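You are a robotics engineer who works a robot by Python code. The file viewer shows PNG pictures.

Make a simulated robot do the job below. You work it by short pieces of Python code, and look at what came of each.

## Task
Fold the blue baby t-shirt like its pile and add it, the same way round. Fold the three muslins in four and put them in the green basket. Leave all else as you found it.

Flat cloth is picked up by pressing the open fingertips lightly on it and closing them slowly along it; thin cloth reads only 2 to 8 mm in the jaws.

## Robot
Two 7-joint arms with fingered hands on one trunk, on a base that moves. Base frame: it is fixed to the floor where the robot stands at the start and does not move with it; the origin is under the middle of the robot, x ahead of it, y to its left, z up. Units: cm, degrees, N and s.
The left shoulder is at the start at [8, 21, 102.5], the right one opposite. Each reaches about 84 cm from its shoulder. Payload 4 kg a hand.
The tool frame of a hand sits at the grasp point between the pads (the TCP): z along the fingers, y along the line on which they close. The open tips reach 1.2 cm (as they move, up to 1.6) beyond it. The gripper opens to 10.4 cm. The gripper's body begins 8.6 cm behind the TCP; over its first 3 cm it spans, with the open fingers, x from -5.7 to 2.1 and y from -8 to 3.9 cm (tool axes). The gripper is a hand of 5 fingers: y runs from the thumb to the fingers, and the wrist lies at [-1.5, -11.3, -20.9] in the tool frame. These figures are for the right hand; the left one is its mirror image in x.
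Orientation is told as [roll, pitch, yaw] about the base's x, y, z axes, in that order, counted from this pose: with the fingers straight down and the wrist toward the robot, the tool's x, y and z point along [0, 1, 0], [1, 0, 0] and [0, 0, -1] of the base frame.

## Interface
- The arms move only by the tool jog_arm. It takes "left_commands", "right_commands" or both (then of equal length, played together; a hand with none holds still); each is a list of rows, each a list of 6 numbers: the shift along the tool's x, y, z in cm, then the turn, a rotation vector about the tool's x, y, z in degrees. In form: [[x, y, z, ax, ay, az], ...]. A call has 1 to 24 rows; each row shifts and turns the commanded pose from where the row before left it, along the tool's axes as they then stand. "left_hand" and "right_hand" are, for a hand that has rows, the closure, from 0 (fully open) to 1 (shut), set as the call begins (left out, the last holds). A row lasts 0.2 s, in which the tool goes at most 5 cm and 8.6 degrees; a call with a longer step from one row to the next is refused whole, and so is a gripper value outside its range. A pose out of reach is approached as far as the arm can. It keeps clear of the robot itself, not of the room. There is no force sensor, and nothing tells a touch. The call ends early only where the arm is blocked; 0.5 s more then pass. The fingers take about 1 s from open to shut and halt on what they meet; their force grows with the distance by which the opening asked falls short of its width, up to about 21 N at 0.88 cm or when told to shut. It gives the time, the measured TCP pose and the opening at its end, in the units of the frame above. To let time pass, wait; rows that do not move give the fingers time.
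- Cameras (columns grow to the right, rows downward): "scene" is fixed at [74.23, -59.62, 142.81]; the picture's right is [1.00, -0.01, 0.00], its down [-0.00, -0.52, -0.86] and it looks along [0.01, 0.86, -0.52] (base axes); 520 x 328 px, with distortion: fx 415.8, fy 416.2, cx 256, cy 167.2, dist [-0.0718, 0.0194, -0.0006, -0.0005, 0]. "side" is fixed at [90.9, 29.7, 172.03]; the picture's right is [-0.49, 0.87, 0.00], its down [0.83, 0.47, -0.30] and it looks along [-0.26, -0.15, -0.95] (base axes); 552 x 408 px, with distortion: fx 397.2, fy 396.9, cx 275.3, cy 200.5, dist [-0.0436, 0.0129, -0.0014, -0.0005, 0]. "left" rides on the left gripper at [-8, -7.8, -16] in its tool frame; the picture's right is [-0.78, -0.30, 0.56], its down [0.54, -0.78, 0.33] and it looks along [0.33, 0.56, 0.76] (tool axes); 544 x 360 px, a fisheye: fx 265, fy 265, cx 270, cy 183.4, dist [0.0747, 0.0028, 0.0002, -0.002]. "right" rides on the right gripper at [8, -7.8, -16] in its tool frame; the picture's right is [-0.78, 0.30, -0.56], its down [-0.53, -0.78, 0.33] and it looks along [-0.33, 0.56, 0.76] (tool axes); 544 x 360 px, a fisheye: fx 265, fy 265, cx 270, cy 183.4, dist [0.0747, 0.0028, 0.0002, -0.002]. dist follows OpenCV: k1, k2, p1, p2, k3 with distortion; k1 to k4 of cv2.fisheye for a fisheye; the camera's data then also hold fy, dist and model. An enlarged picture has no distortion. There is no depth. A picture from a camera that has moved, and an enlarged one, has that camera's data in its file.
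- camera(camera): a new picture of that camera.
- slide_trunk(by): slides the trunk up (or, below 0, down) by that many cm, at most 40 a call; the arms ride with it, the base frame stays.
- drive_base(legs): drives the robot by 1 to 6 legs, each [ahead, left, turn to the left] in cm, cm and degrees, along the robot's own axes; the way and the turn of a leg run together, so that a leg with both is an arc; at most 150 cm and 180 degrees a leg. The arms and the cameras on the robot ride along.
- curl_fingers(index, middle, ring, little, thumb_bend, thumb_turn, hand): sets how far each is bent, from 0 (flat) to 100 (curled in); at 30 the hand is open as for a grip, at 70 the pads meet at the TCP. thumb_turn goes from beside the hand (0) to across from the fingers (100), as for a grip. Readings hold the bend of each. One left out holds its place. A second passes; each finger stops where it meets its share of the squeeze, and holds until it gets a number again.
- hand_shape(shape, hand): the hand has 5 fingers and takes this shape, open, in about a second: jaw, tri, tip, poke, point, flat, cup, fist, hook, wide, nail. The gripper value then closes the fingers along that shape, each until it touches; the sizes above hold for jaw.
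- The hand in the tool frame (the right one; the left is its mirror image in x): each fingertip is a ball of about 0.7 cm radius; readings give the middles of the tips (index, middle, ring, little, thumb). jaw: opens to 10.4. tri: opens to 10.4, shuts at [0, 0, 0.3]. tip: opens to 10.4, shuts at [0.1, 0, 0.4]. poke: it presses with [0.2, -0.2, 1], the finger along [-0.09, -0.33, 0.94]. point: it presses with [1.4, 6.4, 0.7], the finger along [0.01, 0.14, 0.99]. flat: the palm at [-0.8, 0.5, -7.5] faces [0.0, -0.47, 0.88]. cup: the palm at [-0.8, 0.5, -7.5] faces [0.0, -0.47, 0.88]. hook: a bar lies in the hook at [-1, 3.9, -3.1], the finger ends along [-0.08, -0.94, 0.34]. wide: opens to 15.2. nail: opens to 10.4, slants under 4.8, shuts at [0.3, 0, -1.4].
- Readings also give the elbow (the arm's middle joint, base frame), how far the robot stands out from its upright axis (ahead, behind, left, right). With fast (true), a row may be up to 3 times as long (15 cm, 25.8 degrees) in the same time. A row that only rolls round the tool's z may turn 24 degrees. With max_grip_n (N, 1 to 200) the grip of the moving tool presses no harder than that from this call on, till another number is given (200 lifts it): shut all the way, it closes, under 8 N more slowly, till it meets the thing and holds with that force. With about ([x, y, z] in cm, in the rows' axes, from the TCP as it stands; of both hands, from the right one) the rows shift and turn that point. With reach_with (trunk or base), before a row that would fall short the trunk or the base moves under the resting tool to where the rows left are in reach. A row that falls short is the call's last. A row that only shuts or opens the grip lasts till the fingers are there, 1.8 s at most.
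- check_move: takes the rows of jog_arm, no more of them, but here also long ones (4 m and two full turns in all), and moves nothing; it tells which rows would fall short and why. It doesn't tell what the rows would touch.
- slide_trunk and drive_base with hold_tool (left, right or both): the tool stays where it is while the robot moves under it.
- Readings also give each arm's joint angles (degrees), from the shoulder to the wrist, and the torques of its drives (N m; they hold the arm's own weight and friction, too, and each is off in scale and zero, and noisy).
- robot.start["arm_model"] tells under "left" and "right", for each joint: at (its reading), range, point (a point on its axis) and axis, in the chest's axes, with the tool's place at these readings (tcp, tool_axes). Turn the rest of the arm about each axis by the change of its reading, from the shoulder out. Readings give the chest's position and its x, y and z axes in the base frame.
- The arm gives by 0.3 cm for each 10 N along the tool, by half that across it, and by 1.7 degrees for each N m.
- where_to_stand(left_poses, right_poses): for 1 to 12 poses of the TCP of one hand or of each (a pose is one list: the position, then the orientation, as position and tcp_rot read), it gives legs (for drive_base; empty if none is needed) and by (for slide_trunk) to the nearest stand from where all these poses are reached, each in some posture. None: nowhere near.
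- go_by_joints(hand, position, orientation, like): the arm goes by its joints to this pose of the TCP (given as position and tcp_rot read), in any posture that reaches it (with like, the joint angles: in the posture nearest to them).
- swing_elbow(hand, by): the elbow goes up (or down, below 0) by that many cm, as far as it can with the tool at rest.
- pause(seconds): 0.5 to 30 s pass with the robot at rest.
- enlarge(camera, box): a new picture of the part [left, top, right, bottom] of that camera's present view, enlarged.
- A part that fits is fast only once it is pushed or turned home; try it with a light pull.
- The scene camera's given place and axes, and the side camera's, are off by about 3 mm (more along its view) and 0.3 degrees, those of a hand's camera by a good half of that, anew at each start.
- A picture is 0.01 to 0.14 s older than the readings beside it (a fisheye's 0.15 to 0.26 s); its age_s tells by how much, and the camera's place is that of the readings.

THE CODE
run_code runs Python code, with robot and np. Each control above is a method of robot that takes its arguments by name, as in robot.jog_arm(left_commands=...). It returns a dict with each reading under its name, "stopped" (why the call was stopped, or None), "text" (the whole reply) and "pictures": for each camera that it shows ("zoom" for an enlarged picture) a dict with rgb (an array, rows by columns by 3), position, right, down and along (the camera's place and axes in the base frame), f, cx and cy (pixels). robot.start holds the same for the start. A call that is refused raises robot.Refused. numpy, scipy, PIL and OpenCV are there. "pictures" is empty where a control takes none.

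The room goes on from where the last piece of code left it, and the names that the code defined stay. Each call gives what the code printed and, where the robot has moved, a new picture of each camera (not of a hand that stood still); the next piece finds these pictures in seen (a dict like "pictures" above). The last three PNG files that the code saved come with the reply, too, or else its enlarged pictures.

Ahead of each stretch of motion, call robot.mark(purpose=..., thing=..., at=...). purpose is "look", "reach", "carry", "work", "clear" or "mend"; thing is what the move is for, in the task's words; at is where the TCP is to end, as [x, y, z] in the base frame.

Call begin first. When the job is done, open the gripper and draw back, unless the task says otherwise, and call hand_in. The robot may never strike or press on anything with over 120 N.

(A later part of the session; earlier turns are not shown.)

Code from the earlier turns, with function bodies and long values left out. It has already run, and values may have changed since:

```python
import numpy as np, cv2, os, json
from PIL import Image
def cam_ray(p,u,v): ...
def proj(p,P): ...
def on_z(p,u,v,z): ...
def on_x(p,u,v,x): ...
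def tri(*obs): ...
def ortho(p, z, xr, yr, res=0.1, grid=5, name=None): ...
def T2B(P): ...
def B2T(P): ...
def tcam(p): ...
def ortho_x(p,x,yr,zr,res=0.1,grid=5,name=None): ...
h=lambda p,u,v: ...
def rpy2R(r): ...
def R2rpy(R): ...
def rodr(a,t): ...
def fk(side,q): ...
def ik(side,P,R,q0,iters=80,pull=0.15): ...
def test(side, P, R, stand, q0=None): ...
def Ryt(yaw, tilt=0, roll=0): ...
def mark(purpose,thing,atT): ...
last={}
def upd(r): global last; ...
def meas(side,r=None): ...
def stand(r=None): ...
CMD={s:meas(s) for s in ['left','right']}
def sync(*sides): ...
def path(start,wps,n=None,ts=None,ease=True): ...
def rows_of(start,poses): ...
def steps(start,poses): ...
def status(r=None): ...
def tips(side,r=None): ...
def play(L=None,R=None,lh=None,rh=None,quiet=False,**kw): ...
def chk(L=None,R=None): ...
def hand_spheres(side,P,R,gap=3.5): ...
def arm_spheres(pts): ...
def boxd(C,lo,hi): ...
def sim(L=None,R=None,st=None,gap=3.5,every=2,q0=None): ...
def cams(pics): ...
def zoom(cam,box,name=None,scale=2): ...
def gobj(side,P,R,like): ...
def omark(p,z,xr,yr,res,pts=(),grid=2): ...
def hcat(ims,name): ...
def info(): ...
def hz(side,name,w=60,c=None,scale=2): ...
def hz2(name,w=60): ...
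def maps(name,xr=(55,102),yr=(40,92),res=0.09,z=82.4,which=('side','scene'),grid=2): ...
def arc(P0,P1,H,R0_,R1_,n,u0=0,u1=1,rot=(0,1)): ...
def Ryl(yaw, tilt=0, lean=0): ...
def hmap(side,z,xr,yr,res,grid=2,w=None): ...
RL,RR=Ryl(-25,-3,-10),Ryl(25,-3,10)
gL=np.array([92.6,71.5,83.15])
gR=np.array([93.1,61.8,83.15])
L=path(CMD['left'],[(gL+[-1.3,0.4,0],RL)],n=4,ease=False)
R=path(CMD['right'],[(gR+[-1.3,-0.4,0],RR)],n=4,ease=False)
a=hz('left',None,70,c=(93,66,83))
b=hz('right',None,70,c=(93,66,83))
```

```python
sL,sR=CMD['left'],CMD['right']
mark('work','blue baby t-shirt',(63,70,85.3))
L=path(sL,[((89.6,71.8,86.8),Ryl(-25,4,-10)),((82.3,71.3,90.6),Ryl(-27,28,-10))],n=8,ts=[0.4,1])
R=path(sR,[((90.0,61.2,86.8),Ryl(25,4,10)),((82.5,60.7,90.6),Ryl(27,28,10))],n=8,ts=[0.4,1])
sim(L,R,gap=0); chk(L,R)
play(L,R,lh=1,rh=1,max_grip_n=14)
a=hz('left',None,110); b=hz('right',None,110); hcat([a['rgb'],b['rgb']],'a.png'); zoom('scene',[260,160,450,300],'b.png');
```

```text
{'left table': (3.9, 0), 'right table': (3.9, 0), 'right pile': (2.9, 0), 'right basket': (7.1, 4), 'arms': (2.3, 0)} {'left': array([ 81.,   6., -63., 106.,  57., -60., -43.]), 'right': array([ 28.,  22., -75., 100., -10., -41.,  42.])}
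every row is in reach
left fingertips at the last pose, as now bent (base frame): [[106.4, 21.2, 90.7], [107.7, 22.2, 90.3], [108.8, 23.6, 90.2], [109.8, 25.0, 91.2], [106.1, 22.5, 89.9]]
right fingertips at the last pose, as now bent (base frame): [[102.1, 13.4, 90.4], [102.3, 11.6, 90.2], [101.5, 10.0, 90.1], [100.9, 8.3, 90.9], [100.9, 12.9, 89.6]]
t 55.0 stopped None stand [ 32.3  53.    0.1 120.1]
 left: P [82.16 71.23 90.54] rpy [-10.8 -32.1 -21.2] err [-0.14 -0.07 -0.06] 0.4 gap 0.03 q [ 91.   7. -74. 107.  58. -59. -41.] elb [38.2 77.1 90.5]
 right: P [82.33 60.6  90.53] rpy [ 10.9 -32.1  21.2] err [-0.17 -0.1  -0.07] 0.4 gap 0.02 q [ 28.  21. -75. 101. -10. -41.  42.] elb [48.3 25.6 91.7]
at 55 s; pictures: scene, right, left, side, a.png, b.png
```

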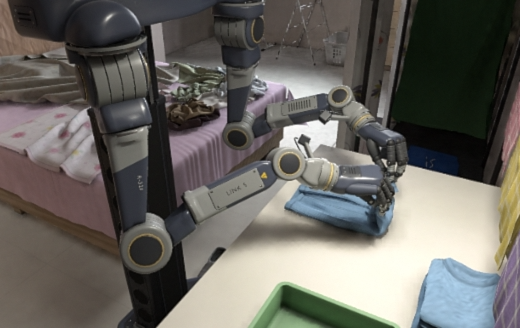

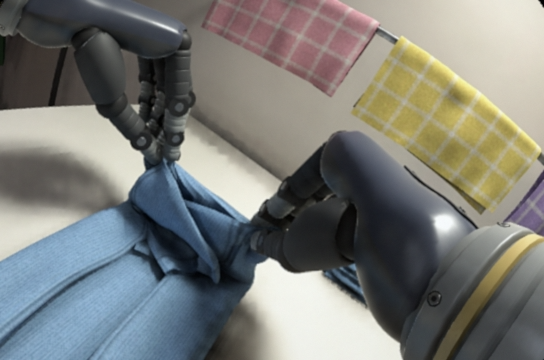

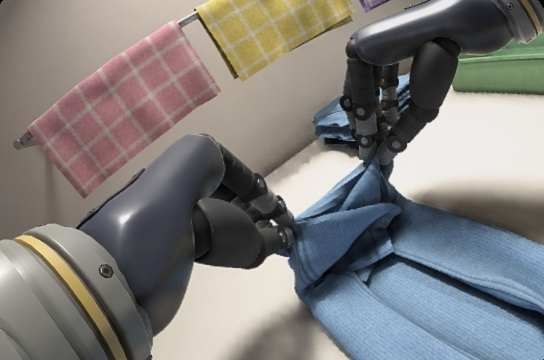

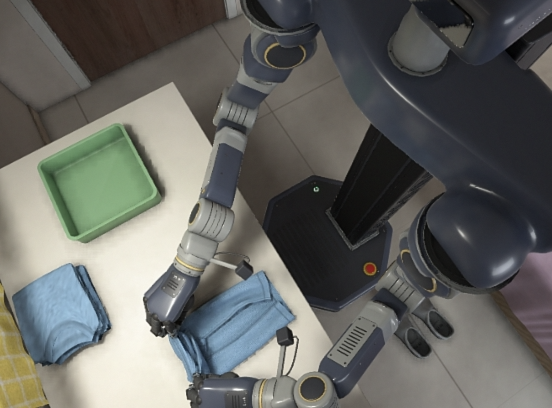

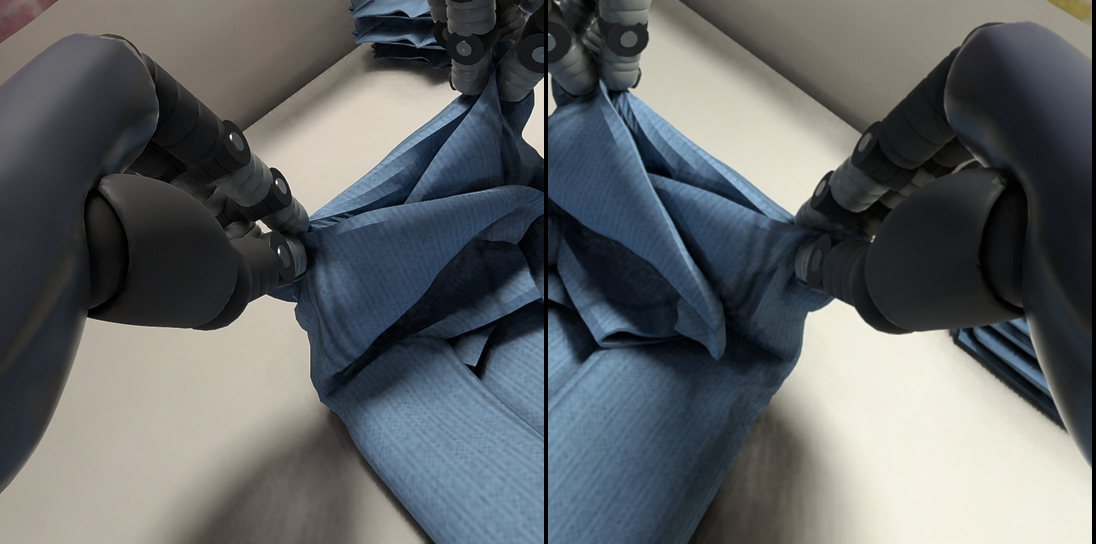

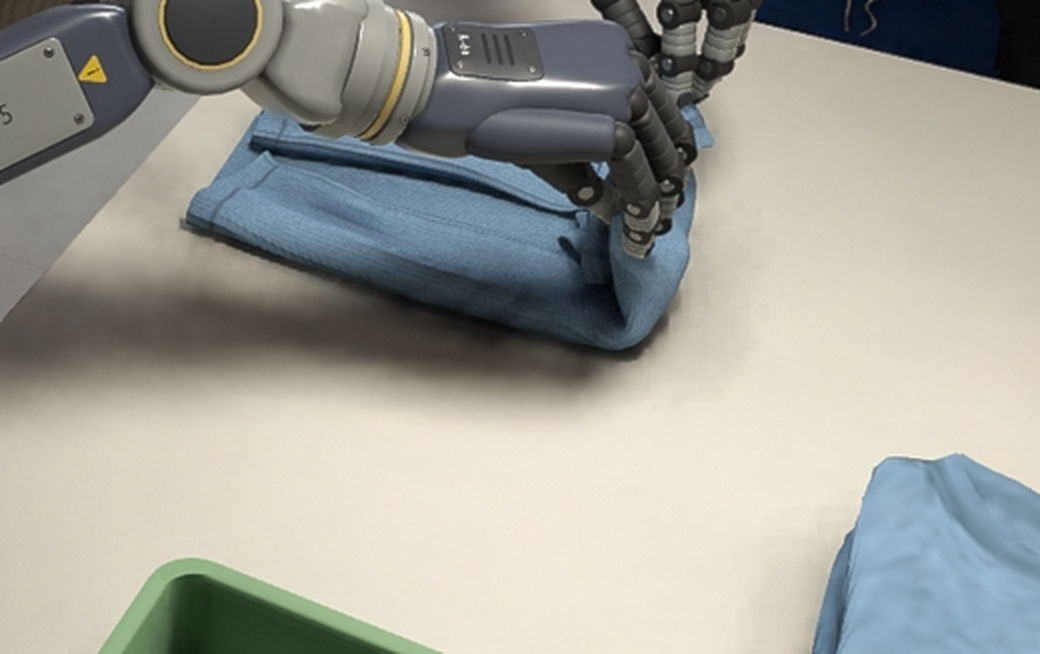

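```python
r=upd(robot.drive_base(legs=[[-12,-1,0]]))
r=upd(robot.pause(seconds=0.5))
sync(); status()
a=hz('left',None,110); b=hz('right',None,110); hcat([a['rgb'],b['rgb']],'a.png'); zoom('scene',[260,160,450,300],'b.png'); maps('c.png',grid=5)
```

```text
t 57.4 stopped None stand [ 20.5  51.9  -0.2 120.2]
 left: P [70.21 70.1  90.55] rpy [-10.9 -31.9 -21.2] err [0. 0. 0.] 0.0 gap 0.03 q [ 91.   7. -74. 107.  58. -59. -41.] elb [26.1 76.  90.1]
 right: P [70.45 59.53 90.43] rpy [ 10.7 -32.4  21.1] err [0. 0. 0.] 0.0 gap 0.02 q [ 28.  20. -75. 101. -11. -41.  42.] elb [36.  24.3 91.6]
at 57 s; pictures: scene, right, left, side, a.png, b.png, c.png
```

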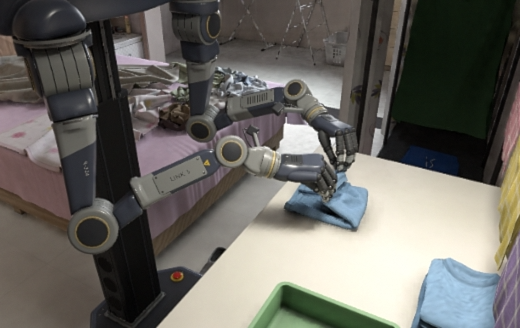

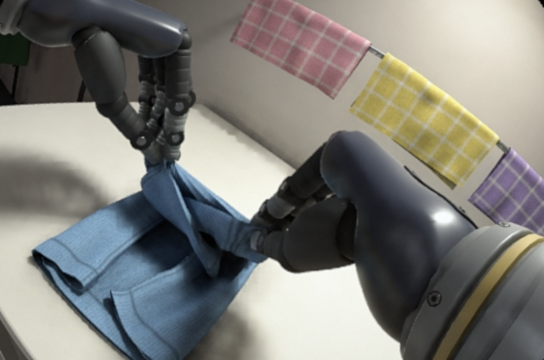

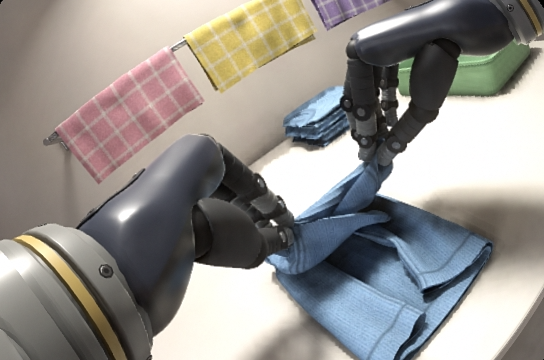

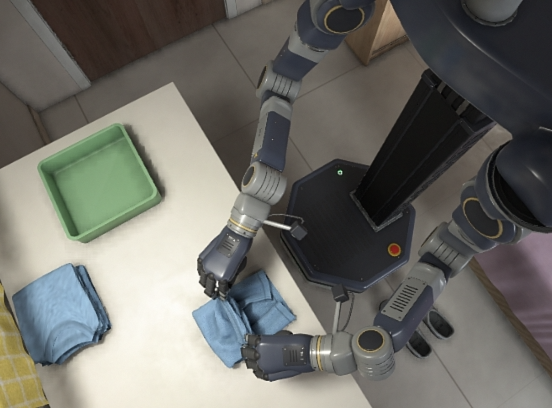

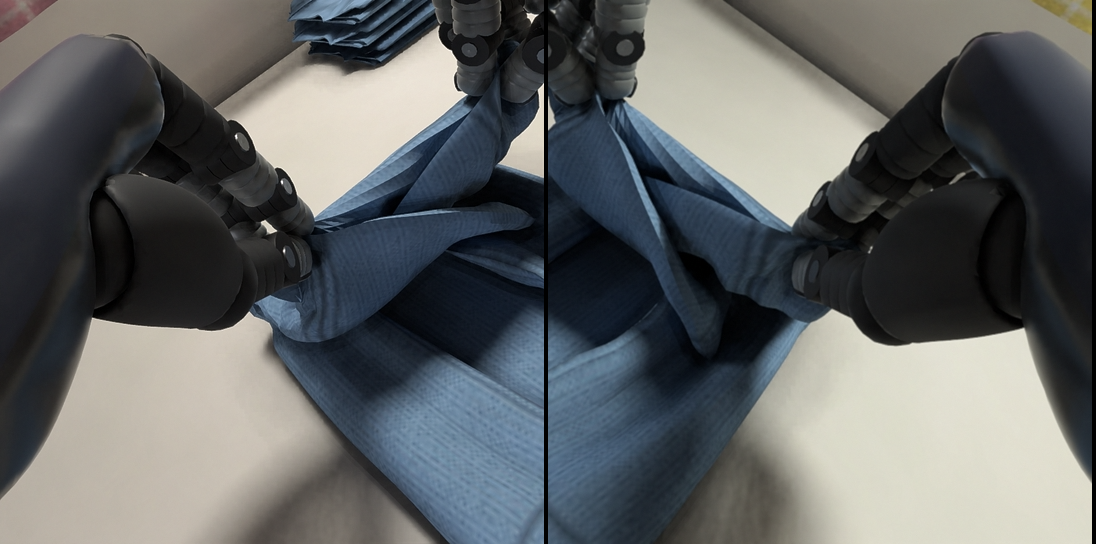

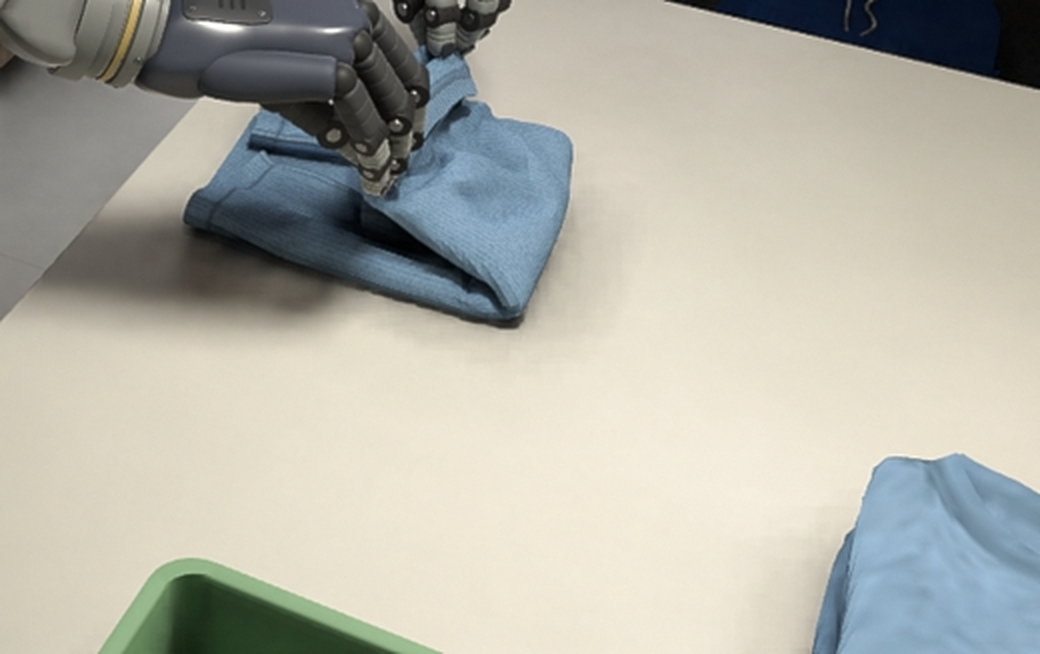

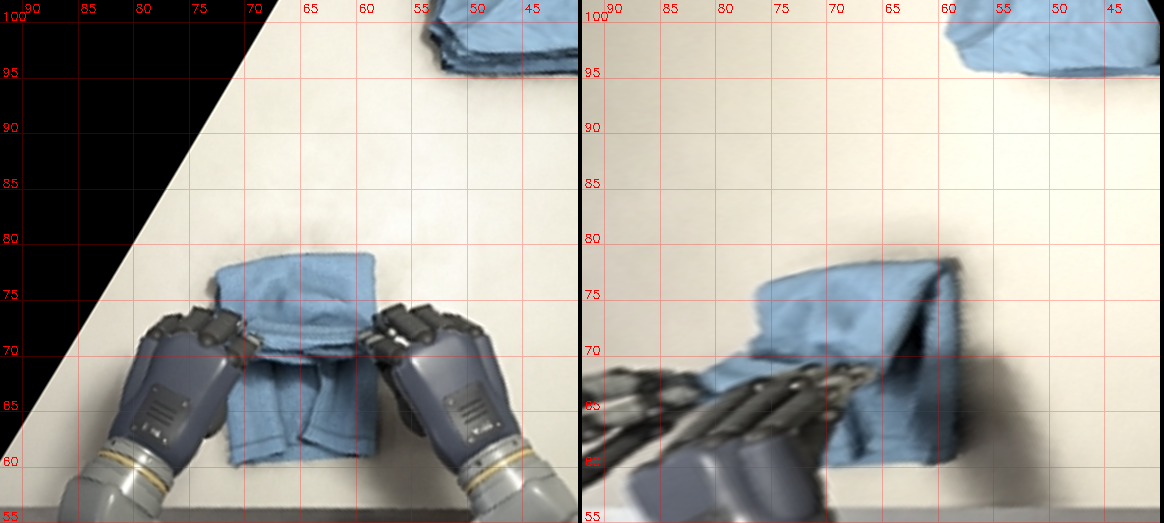

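```python
sL,sR=CMD['left'],CMD['right']
L=path(sL,[((67.2,70.1,88.6),Ryl(-27,40,-10)),((64.6,70.0,85.3),Ryl(-27,50,-10))],n=6,ts=[0.5,1])
R=path(sR,[((67.0,59.6,88.6),Ryl(27,40,10)),((64.3,59.6,85.3),Ryl(27,50,10))],n=6,ts=[0.5,1])
sim(L,R,gap=0); chk(L,R)
play(L,R)
a=hz('left',None,110); b=hz('right',None,110); hcat([a['rgb'],b['rgb']],'a.png'); zoom('scene',[260,160,400,250],'b.png'); 
z=zoom('side',[185,265,310,380]); omark(z,83.2,(54,84),(52,80),0.04); Image.fromarray(omark(z,83.2,(54,84),(52,80),0.04)).save('c.png')
```

```text
{'left margin': (23.3, 0), 'left table': (1.7, 5), 'right table': (1.7, 5), 'arms': (7.0, 5)} {'left': array([ 70., -20., -25.,  95.,  87., -72., -95.]), 'right': array([ 24., -19., -50.,  90., -16.,  14.,  10.])}
every row is in reach
left fingertips at the last pose, as now bent (base frame): [[90.4, 28.6, 85.6], [91.8, 29.7, 85.1], [92.9, 31.1, 84.9], [93.6, 32.8, 85.5], [90.5, 29.6, 84.7]]
right fingertips at the last pose, as now bent (base frame): [[85.9, 21.0, 85.5], [85.9, 19.5, 85.3], [85.1, 17.9, 84.9], [84.2, 16.3, 85.5], [85.1, 20.6, 84.5]]
t 59.7 stopped None stand [ 20.3  51.9  -0.2 120.1]
 left: P [64.75 70.1  85.42] rpy [-14.7 -53.7 -15.2] err [0.15 0.1  0.12] 0.3 gap 0.03 q [ 89. -24. -36.  96.  80. -80. -96.] elb [26.4 58.8 93.4]
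 right: P [64.34 59.59 85.32] rpy [ 15.4 -53.5  15. ] err [ 0.04 -0.01  0.02] 0.2 gap 0.02 q [ 18. -17. -46.  91.  -2.  13.  -2.] elb [18.2 32.7 91.7]
at 60 s; pictures: scene, right, left, side, a.png, b.png, c.png
```

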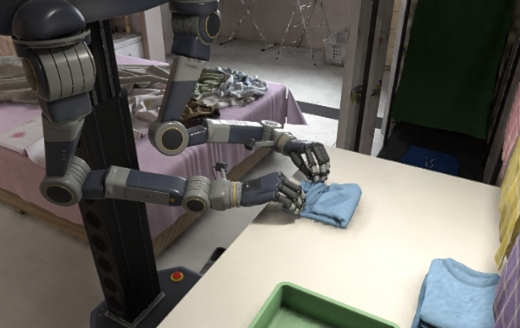

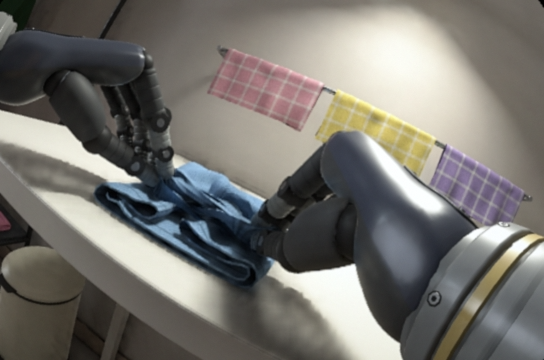

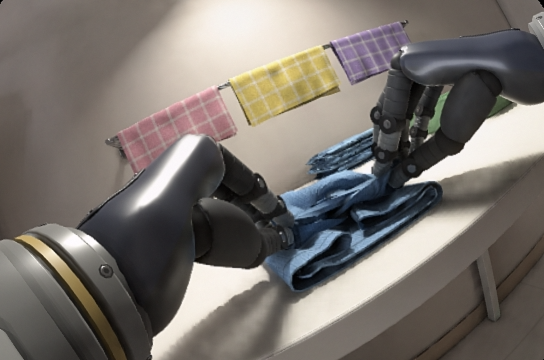

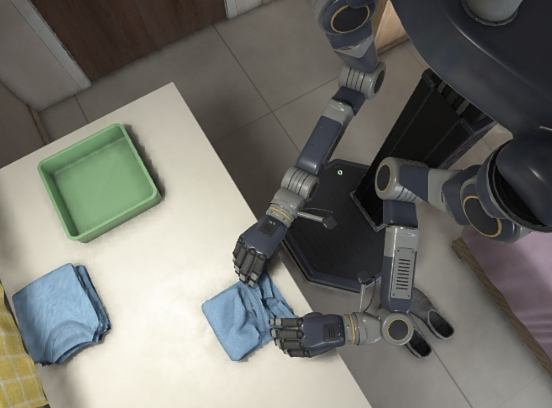

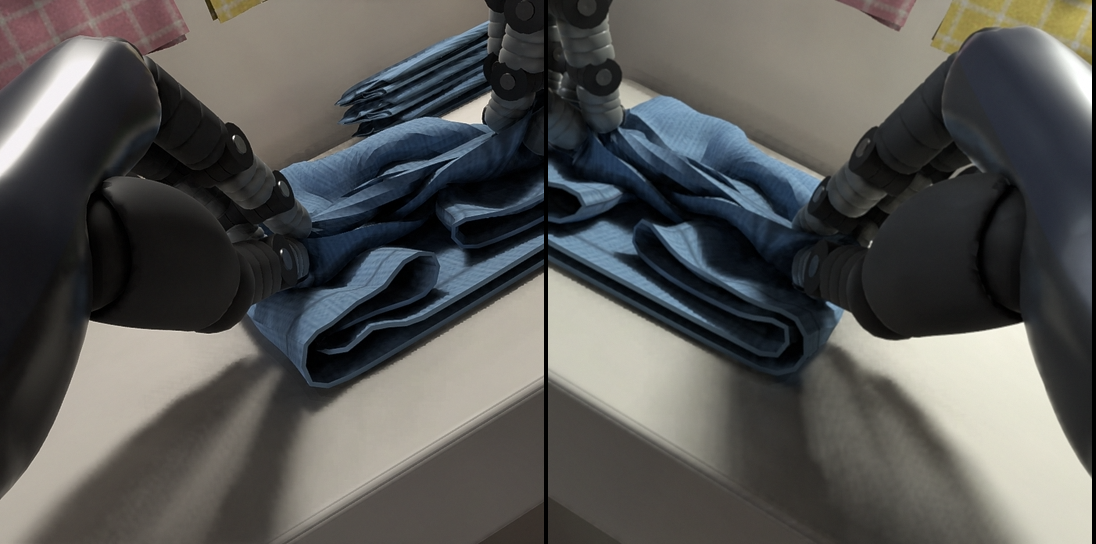

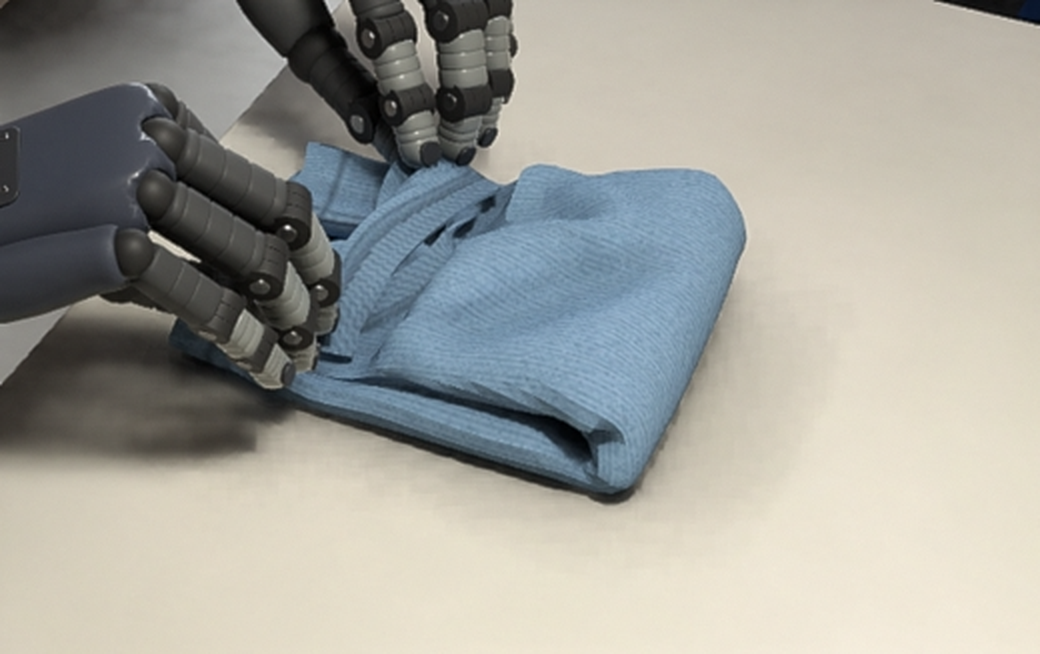

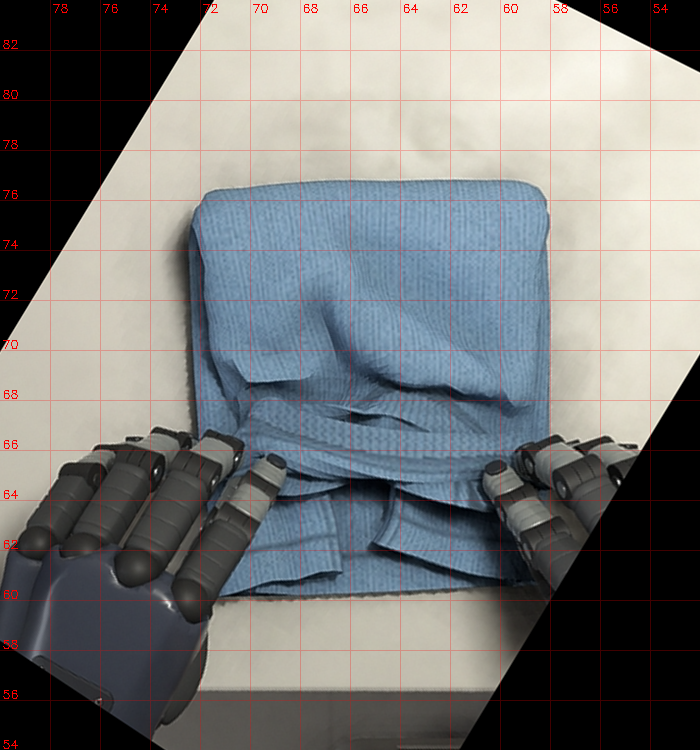

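```python
sL,sR=CMD['left'],CMD['right']
mark('clear','blue baby t-shirt',(64,71,90))
L=path(sL,[((63.9,70.1,85.9),Ryl(-27,49,-10)),((62.0,70.5,87.6),Ryl(-27,38,-10)),((64.5,71,90),Ryl(-30,10,-8))],n=9,ts=[0.22,0.55,1],ease=False)
R=path(sR,[((63.6,59.5,85.9),Ryl(27,49,10)),((61.7,59.1,87.6),Ryl(27,38,10)),((64.5,59,90),Ryl(30,10,8))],n=9,ts=[0.22,0.55,1],ease=False)
sim(L,R,gap=2); chk(L,R)
play(L,R,lh=0.8,rh=0.8)
def look3(c,w=110,sb=[260,160,400,250]):
    a=hz('left',None,w,c=c); b=hz('right',None,w,c=c); hcat([a['rgb'],b['rgb']],'a.png'); s=zoom('scene',sb,'b.png'); return a,b,s
a,b,s=look3((66,65,84),90)
z=zoom('side',[185,265,310,380]); Image.fromarray(omark(z,83.6,(54,84),(52,80),0.04)).save('c.png')
```

```text
{'left table': (1.5, 0), 'right table': (1.5, 0), 'arms': (6.3, 8)} {'left': array([ 54.,   8., -34., 114.,  43., -85., -34.]), 'right': array([ 20.,  28., -70., 107.,   9., -67.,  33.])}
every row is in reach
left fingertips at the last pose, as now bent (base frame): [[90.7, 29.6, 89.8], [92.1, 30.7, 89.5], [93.4, 31.9, 89.7], [94.6, 32.9, 90.8], [90.7, 30.9, 89.6]]
right fingertips at the last pose, as now bent (base frame): [[85.7, 20.5, 89.8], [85.7, 19.0, 89.6], [85.2, 17.2, 89.7], [85.0, 15.6, 90.7], [84.4, 19.8, 89.5]]
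t 62.6 stopped None stand [ 20.4  51.7  -0.2 120. ]
 left: P [64.74 71.11 90.01] rpy [ -6.8 -13.8 -28.3] err [0.24 0.11 0.01] 0.5 gap 2.22 q [ 74.  12. -58. 115.  46. -81. -30.] elb [27.7 78.1 90.1]
 right: P [64.59 59.   89.99] rpy [  7.3 -13.9  28.8] err [ 0.09 -0.   -0.01] 0.4 gap 2.32 q [ 18.  24. -64. 108.   8. -68.  28.] elb [38.4 25.8 92.2]
at 63 s; pictures: scene, right, left, side, a.png, b.png, c.png
```

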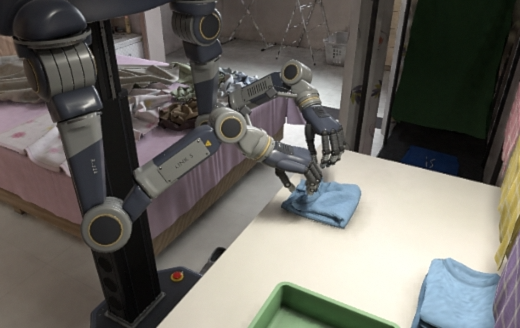

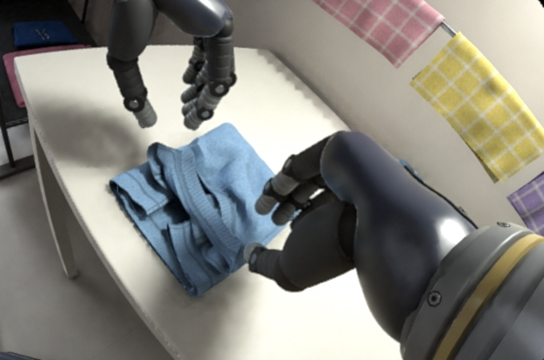

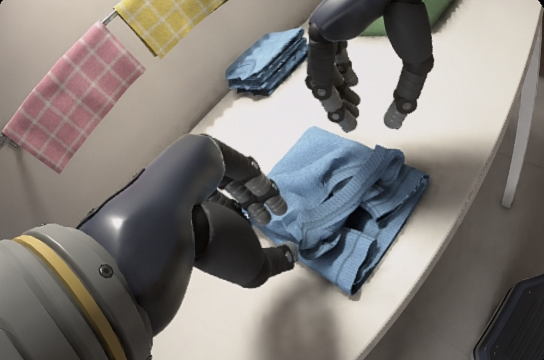

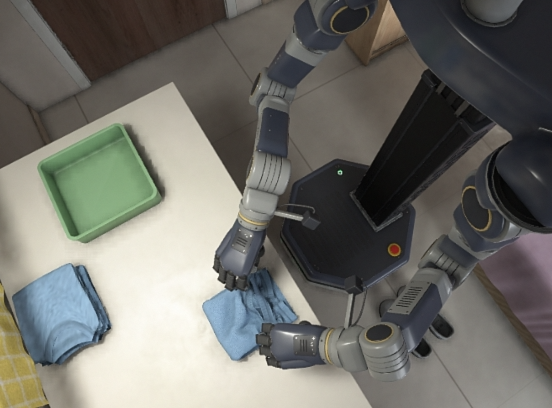

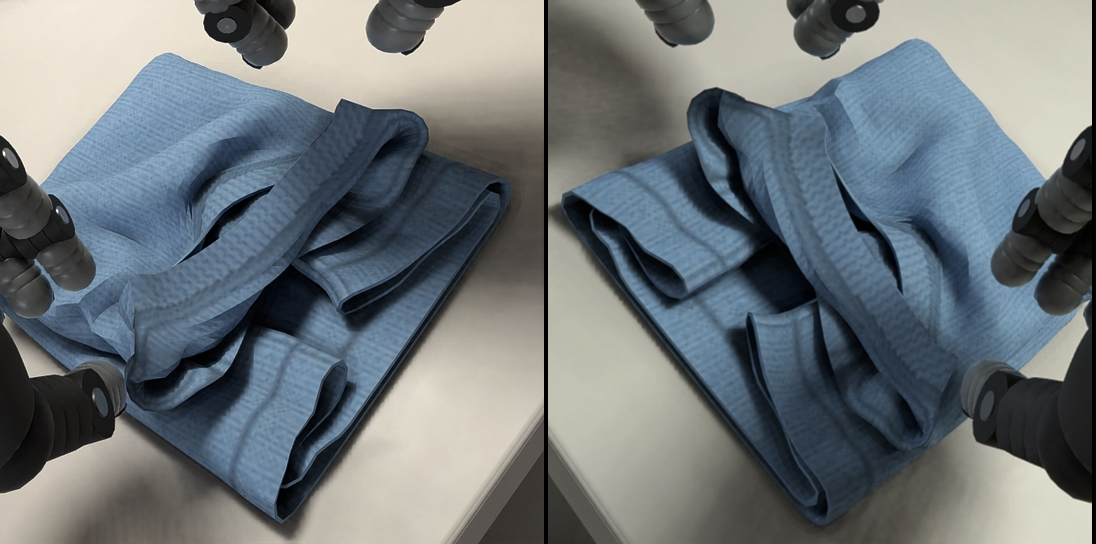

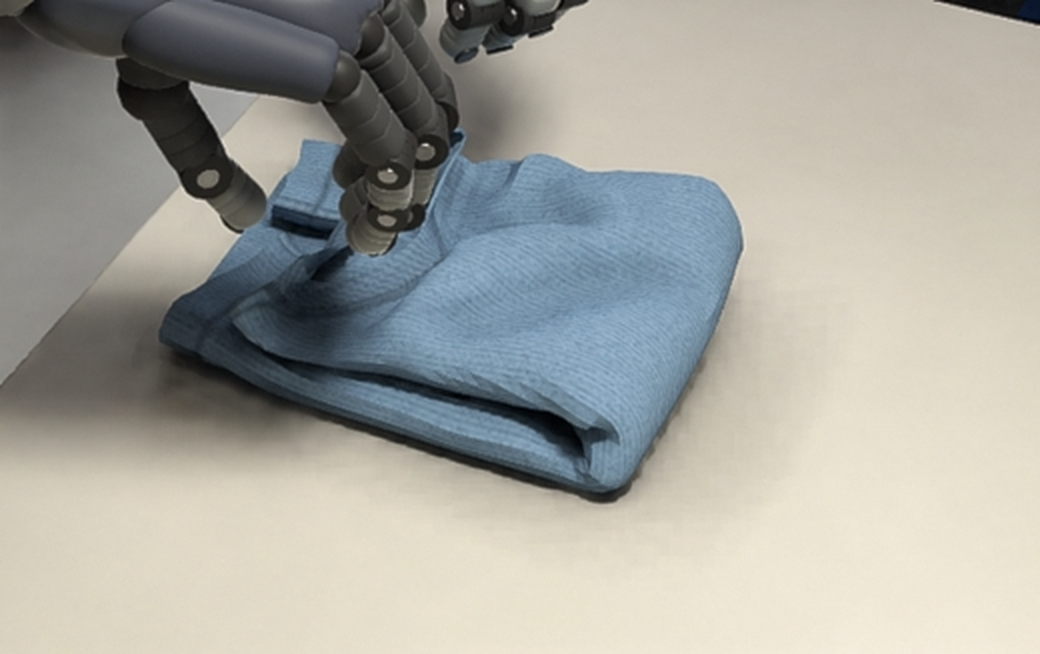

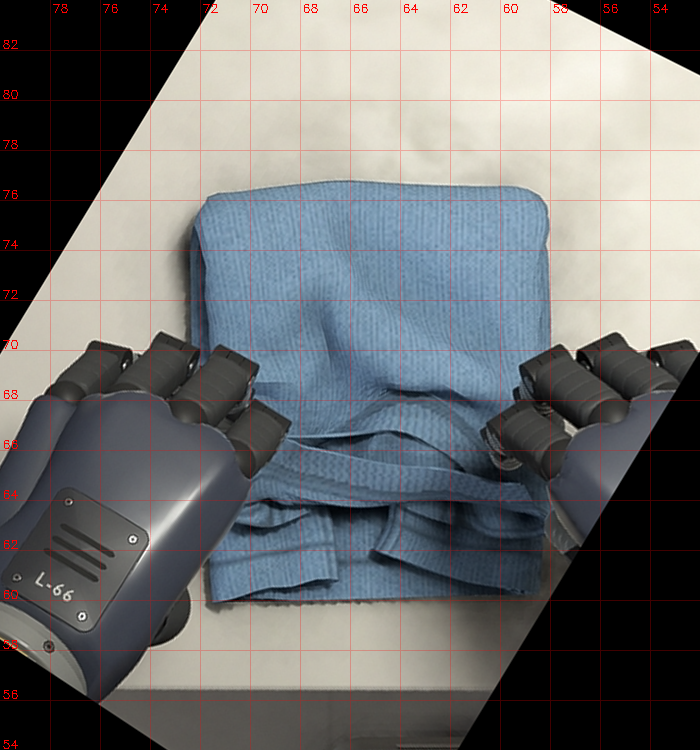

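```python
print('neckR',tri((a,342,99),(b,952-548,357)))
print('neckL',tri((a,128,274),(b,818-548,108)))
print('crease L',tri((a,140,405),(b,697-548,95)))
print('crease R',tri((a,428,125),(b,915-548,445)))
print('hem flap L',tri((a,345,362),(b,682-548,295)),'hem flap R',tri((a,343,312),(b,750-548,313)))
print('front collar',tri((a,272,186),(b,860-548,232)))
a2=hz('left',None,55,c=(65,69,85)); b2=hz('right',None,55,c=(65,69,85)); hcat([a2['rgb'],b2['rgb']],'a.png')
a3=hz('left',None,55,c=(65,61,85)); b3=hz('right',None,55,c=(65,61,85)); hcat([a3['rgb'],b3['rgb']],'b.png')
```

```text
neckR (array([64.4, 59.8, 87.5]), [0.08, 0.08])
neckL (array([65.6, 68.5, 88.5]), [0.05, 0.05])
crease L (array([63.5, 71.3, 86.9]), [0.02, 0.02])
crease R (array([62.7, 58.6, 85.5]), [0.01, 0.01])
hem flap L (array([60.6, 66.4, 84.3]), [0.11, 0.11]) hem flap R (array([61.9, 65. , 84.1]), [0.04, 0.04])
front collar (array([63.5, 64.1, 88.8]), [0.04, 0.04])
at 63 s; pictures: a.png, b.png
```

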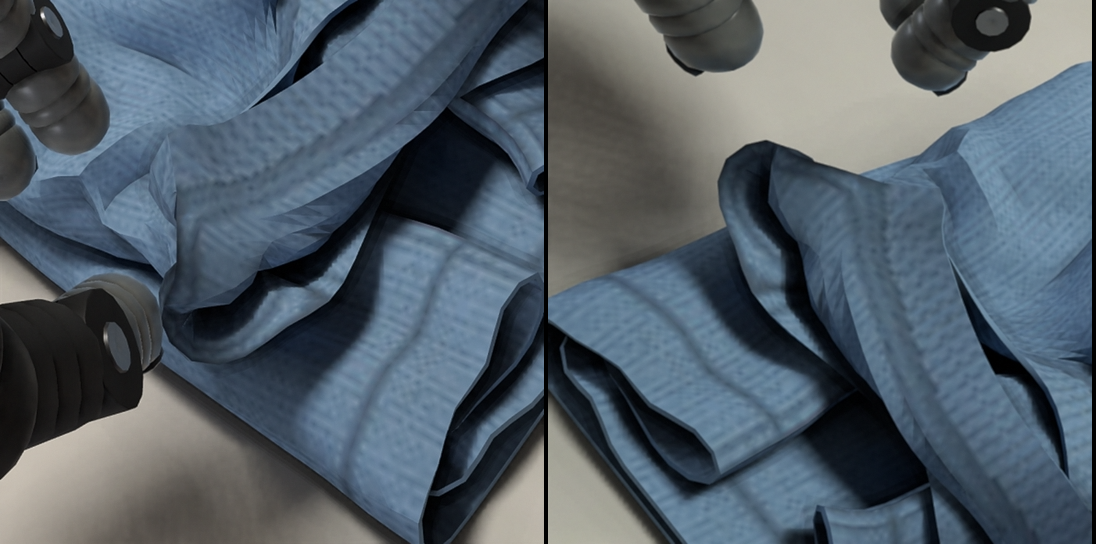

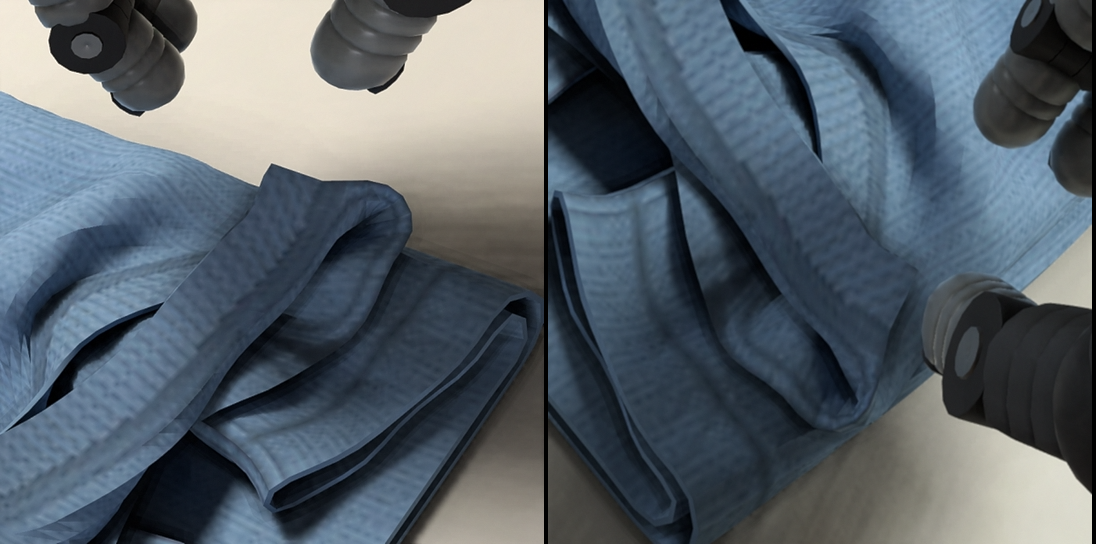

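```python
def tcp_for(side,Pf,Rm,gap,which='fingers'):
    g=gap/2+0.72
    t=np.array([-0.3 if side=='right' else 0.3,g,0.35]) if which=='fingers' else np.array([0,-g,0.3])
    return np.array(Pf,float)-Rm@t
RL,RR=Ryl(-35,-10,-10),Ryl(35,-10,10)
fl=[(69.3,69.3,89.2),(69.2,69.3,86.9),(64.5,69.3,86.1),(60.5,69.3,85.2),(57.5,69.3,85.0)]
fr=[(68.8,60.8,89.2),(68.5,60.8,86.4),(64.0,60.8,85.7),(60.3,60.8,85.0),(57.3,60.8,84.8)]
wl=[(tcp_for('left',p,RL,4.2),RL) for p in fl]; wr=[(tcp_for('right',p,RR,4.2),RR) for p in fr]
L=path(CMD['left'],wl[:2],n=6,ts=[0.6,1]); R=path(CMD['right'],wr[:2],n=6,ts=[0.6,1])
L+=path(L[-1],wl[2:],n=9,ease=False); R+=path(R[-1],wr[2:],n=9,ease=False)
L+=path(L[-1],[(wl[-1][0]+[-0.5,1,2.5],RL),((60,74,92),Ryl(-40,0,-5))],n=5); R+=path(R[-1],[(wr[-1][0]+[-0.5,-1,2.5],RR),((60,56,92),Ryl(40,0,5))],n=5)
sim(L,R,gap=4.2); chk(L,R)
```

```text
{'left margin': (6.6, 14), 'left table': (5.1, 14), 'right table': (4.9, 14), 'arms': (3.2, 10)} {'left': array([ 88.,  44., -81., 117.,  67., -79., -20.]), 'right': array([ 23.,  39., -72., 113.,  28., -81.,  27.])}
every row is in reach
left fingertips at the last pose, as now bent (base frame): [[88.6, 33.4, 91.8], [90.2, 34.0, 91.7], [91.8, 34.6, 91.9], [93.2, 35.0, 93.2], [87.9, 37.1, 91.6]]
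right fingertips at the last pose, as now bent (base frame): [[81.4, 20.5, 91.8], [81.7, 18.9, 91.7], [82.0, 17.3, 92.0], [82.4, 15.6, 93.2], [77.9, 19.2, 91.7]]
at 63 s; pictures: scene, side
```

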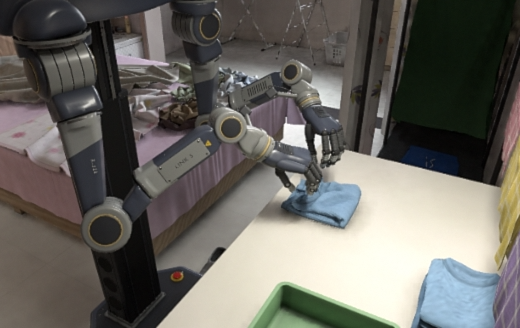

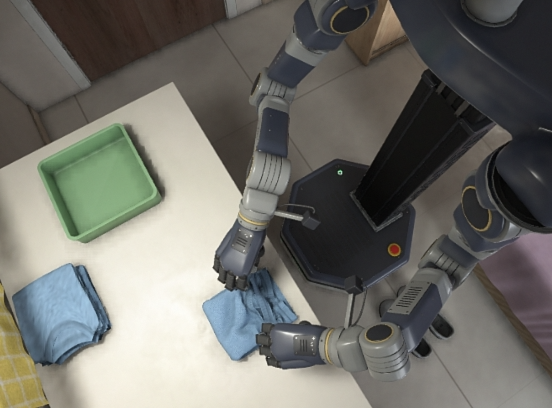

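```python
mark('work','blue baby t-shirt',L[14][0])
play(L,R,lh=0.6,rh=0.6)
a,b,s=look3((65,65,84),90)
z=zoom('side',[185,265,310,380]); Image.fromarray(omark(z,83.6,(54,84),(52,80),0.04)).save('c.png')
```

```text
t 67.7 stopped None stand [ 20.4  51.7  -0.2 120. ]
 left: P [60.1  74.12 91.89] rpy [ -3.7  -3.3 -39.5] err [ 0.1   0.12 -0.11] 0.4 gap 4.18 q [ 76.  25. -60. 118.  55. -96. -29.] elb [29.2 84.6 92.5]
 right: P [60.14 56.1  91.97] rpy [ 3.8 -3.3 39.8] err [ 0.14  0.1  -0.03] 0.1 gap 4.21 q [ 19.  32. -63. 114.  24. -85.  20.] elb [41.7 24.4 93.8]
at 68 s; pictures: scene, right, left, side, a.png, b.png, c.png
```

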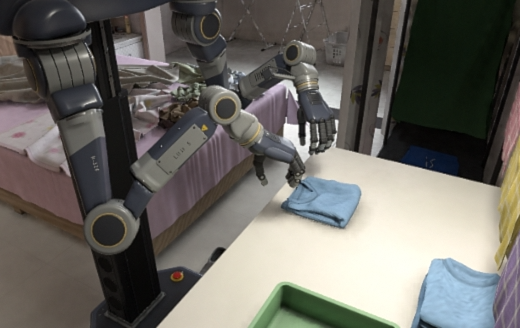

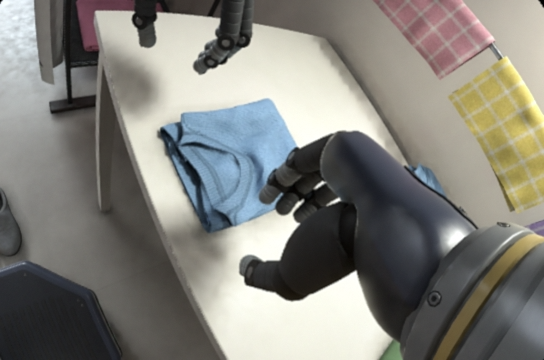

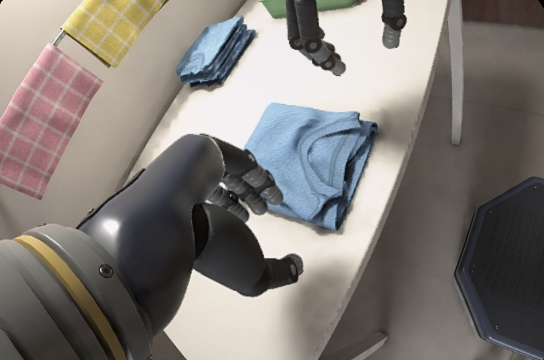

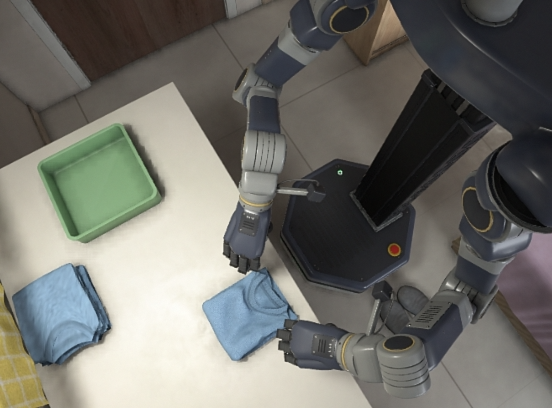

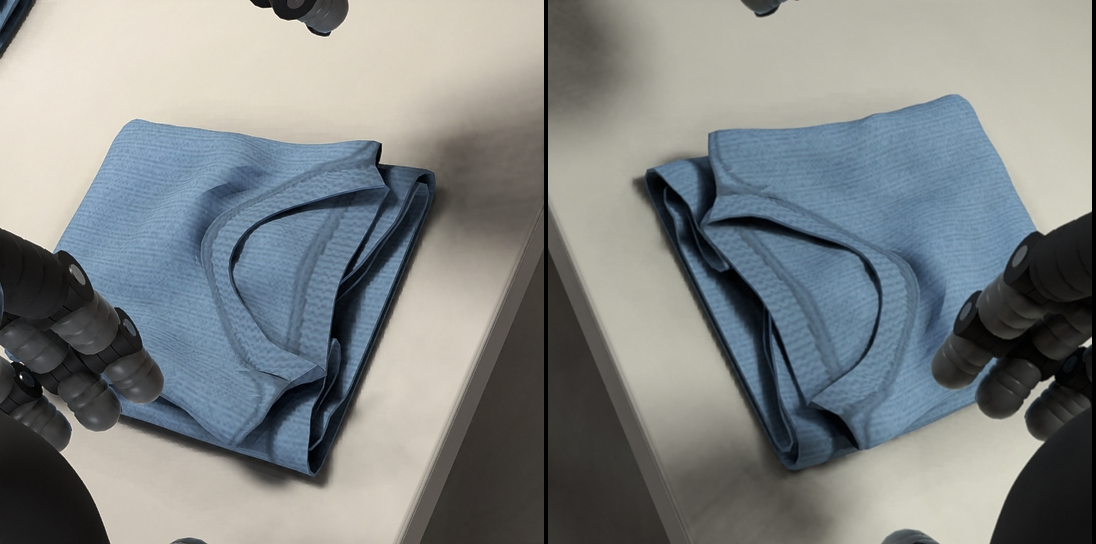

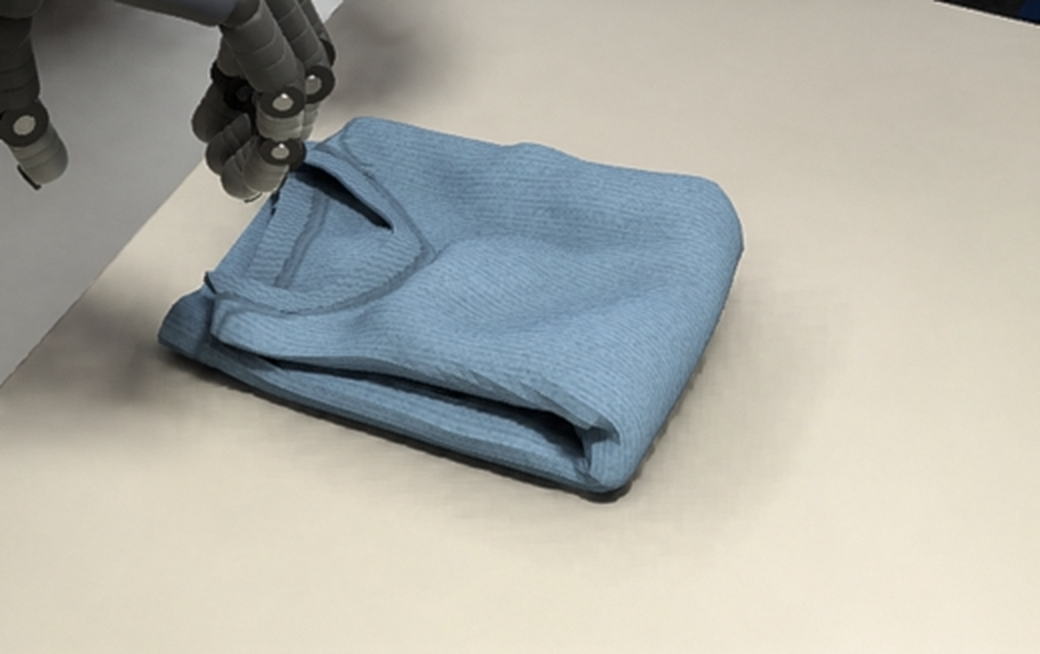

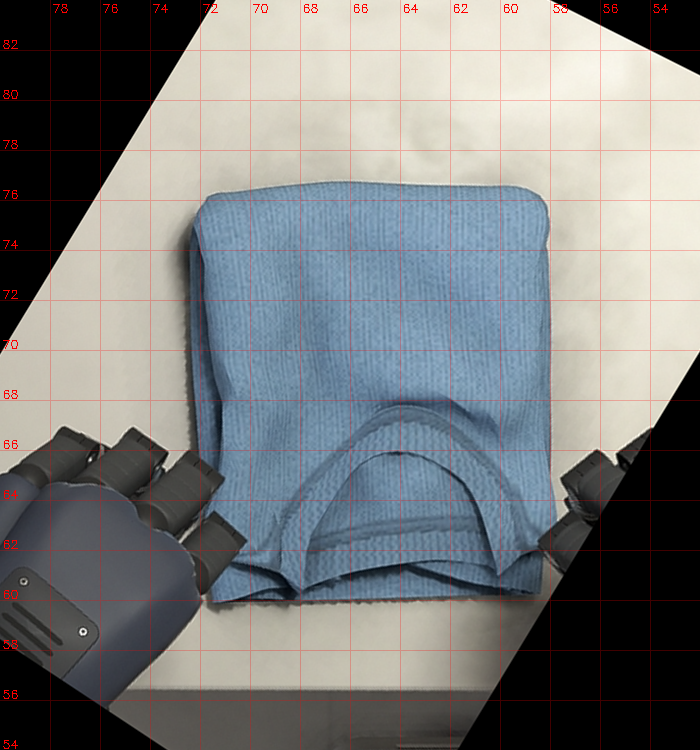

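```python
c0=np.array([68.3,65.1,0]); c1=np.array([58.7,57,0])
def twist(u,z=84.2):
    Rz=rodr([0,0,1],np.radians(-90*u)); s=u**1.5
    c=c0+(c1-c0)*np.array([u**2.2,u,0])
    return c+Rz@np.array([0.5,2.4,0])+[0,0,z], Ryt(-8-90*u)
TW=[twist(u) for u in np.linspace(0,1,17)]
qcur={s:np.array(last[s+'_joint angles']) for s in ['left','right']}
gripR=(np.array([54.7,52,83.0]),Ryt(22,60)); gripL=(np.array([54.7,61,83.0]),Ryt(-25,60))
for st in [(12,50,0,120),(9,52,0,120),(9,52,0,114)]:
    print(st)
    Rr=path((np.array([st[0]+40,55,92.]),CMD['right'][1]),[((47,49,84),Ryt(22,60)),gripR],n=17)
    q=sim(TW,Rr,st=st,gap=5,q0=qcur)
    Ll=path(TW[-1],[((58,62,90),Ryt(-70,15)),((48,65,85),Ryt(-30,55)),gripL],n=17)
    q=sim(Ll,[gripR],st=st,gap=4,q0=q)
for st in [(36,45,0,120),(38,45,0,120)]:
    print(st)
    Lp=path((np.array([81,49.5,100.]),Ryt(-25,60)),[((106,49.5,99.5),Ryt(-25,55)),((98.6,49.5,89.5),Ryt(-25,40))],n=16)
    Rp=path((np.array([81,40.3,100.]),Ryt(22,60)),[((106,40.3,99.5),Ryt(22,55)),((98.6,40.3,89.5),Ryt(22,40))],n=16)
    sim(Lp,Rp,st=st,gap=1,q0=q)
```

```text
(12, 50, 0, 120)
{'left table': (4.3, 0), 'right margin': (21.9, 4), 'right table': (4.7, 16), 'arms': (1.4, 16)} {'left': array([ 30.,  53., -68.,  70.,  82., -80., -69.]), 'right': array([-46., -16.,   1.,  87.,  42.,  34., -39.])}
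{'left reach': (-50.0, 14), 'left margin': (0.0, 10), 'left table': (4.4, 16), 'right table': (4.5, 0), 'arms': (2.5, 0)} {'left': array([ 107.,   32., -147.,   88.,  164.,  -42., -172.]), 'right': array([-45., -16.,   1.,  87.,  41.,  34., -39.])}
(9, 52, 0, 120)
{'left table': (4.3, 0), 'right margin': (23.1, 4), 'right table': (4.7, 16), 'arms': (1.4, 16)} {'left': array([ 21.,  56., -63.,  60.,  83., -79., -71.]), 'right': array([  60.,  -35.,  -44.,   85.,  109.,  -46., -142.])}
{'left margin': (23.4, 8), 'left table': (4.4, 16), 'right table': (4.5, 0), 'arms': (-2.9, 14)} {'left': array([  70.,  -30.,  -35.,   88.,   94.,  -63., -124.]), 'right': array([  66.,  -39.,  -44.,   85.,  102.,  -51., -140.])}
(9, 52, 0, 114)
{'left table': (4.3, 0), 'right reach': (-12.0, 12), 'right margin': (0.0, 10), 'right table': (4.7, 16), 'arms': (1.4, 16)} {'left': array([ 23.,  62., -63.,  65.,  87., -83., -65.]), 'right': array([  52.,   42., -134.,   98.,  -79.,  -62.,  118.])}
{'left margin': (24.2, 8), 'left table': (4.4, 16), 'right margin': (12.7, 0), 'right table': (4.5, 0), 'arms': (2.5, 0)} {'left': array([  68.,  -34.,  -36.,  101.,   88.,  -60., -113.]), 'right': array([  57.,   39., -134.,   98.,  -83.,  -58.,  117.])}
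(36, 45, 0, 120)
{'left reach': (-41.9, 10), 'left margin': (0.0, 4), 'left table': (6.8, 15), 'left wall': (5.7, 10), 'left rail': (4.3, 8), 'left pile': (1.1, 15), 'right margin': (22.1, 0), 'right table': (6.8, 15), 'right wall': (5.9, 10), 'right rail': (4.4, 8), 'right pile': (1.2, 15), 'right basket': (1.7, 15), 'arms': (-3.4, 10)} {'left': array([107., -43., -90.,  86.,  32., -50., -82.]), 'right': array([ 41.,  52., -98.,  85., -27., -28.,  85.])}
(38, 45, 0, 120)
{'left reach': (-35.8, 10), 'left margin': (0.0, 4), 'left table': (6.8, 15), 'left wall': (5.7, 10), 'left rail': (4.3, 8), 'left pile': (1.1, 15), 'right margin': (17.5, 0), 'right table': (6.8, 15), 'right wall': (5.9, 10), 'right rail': (4.4, 8), 'right pile': (1.2, 15), 'right basket': (1.7, 15), 'arms': (-2.4, 10)} {'left': array([107., -40., -90.,  89.,  33., -49., -79.]), 'right': array([  44.,   51., -100.,   89.,  -28.,  -29.,   84.])}
at 68 s; pictures: none, as the robot has not moved
```

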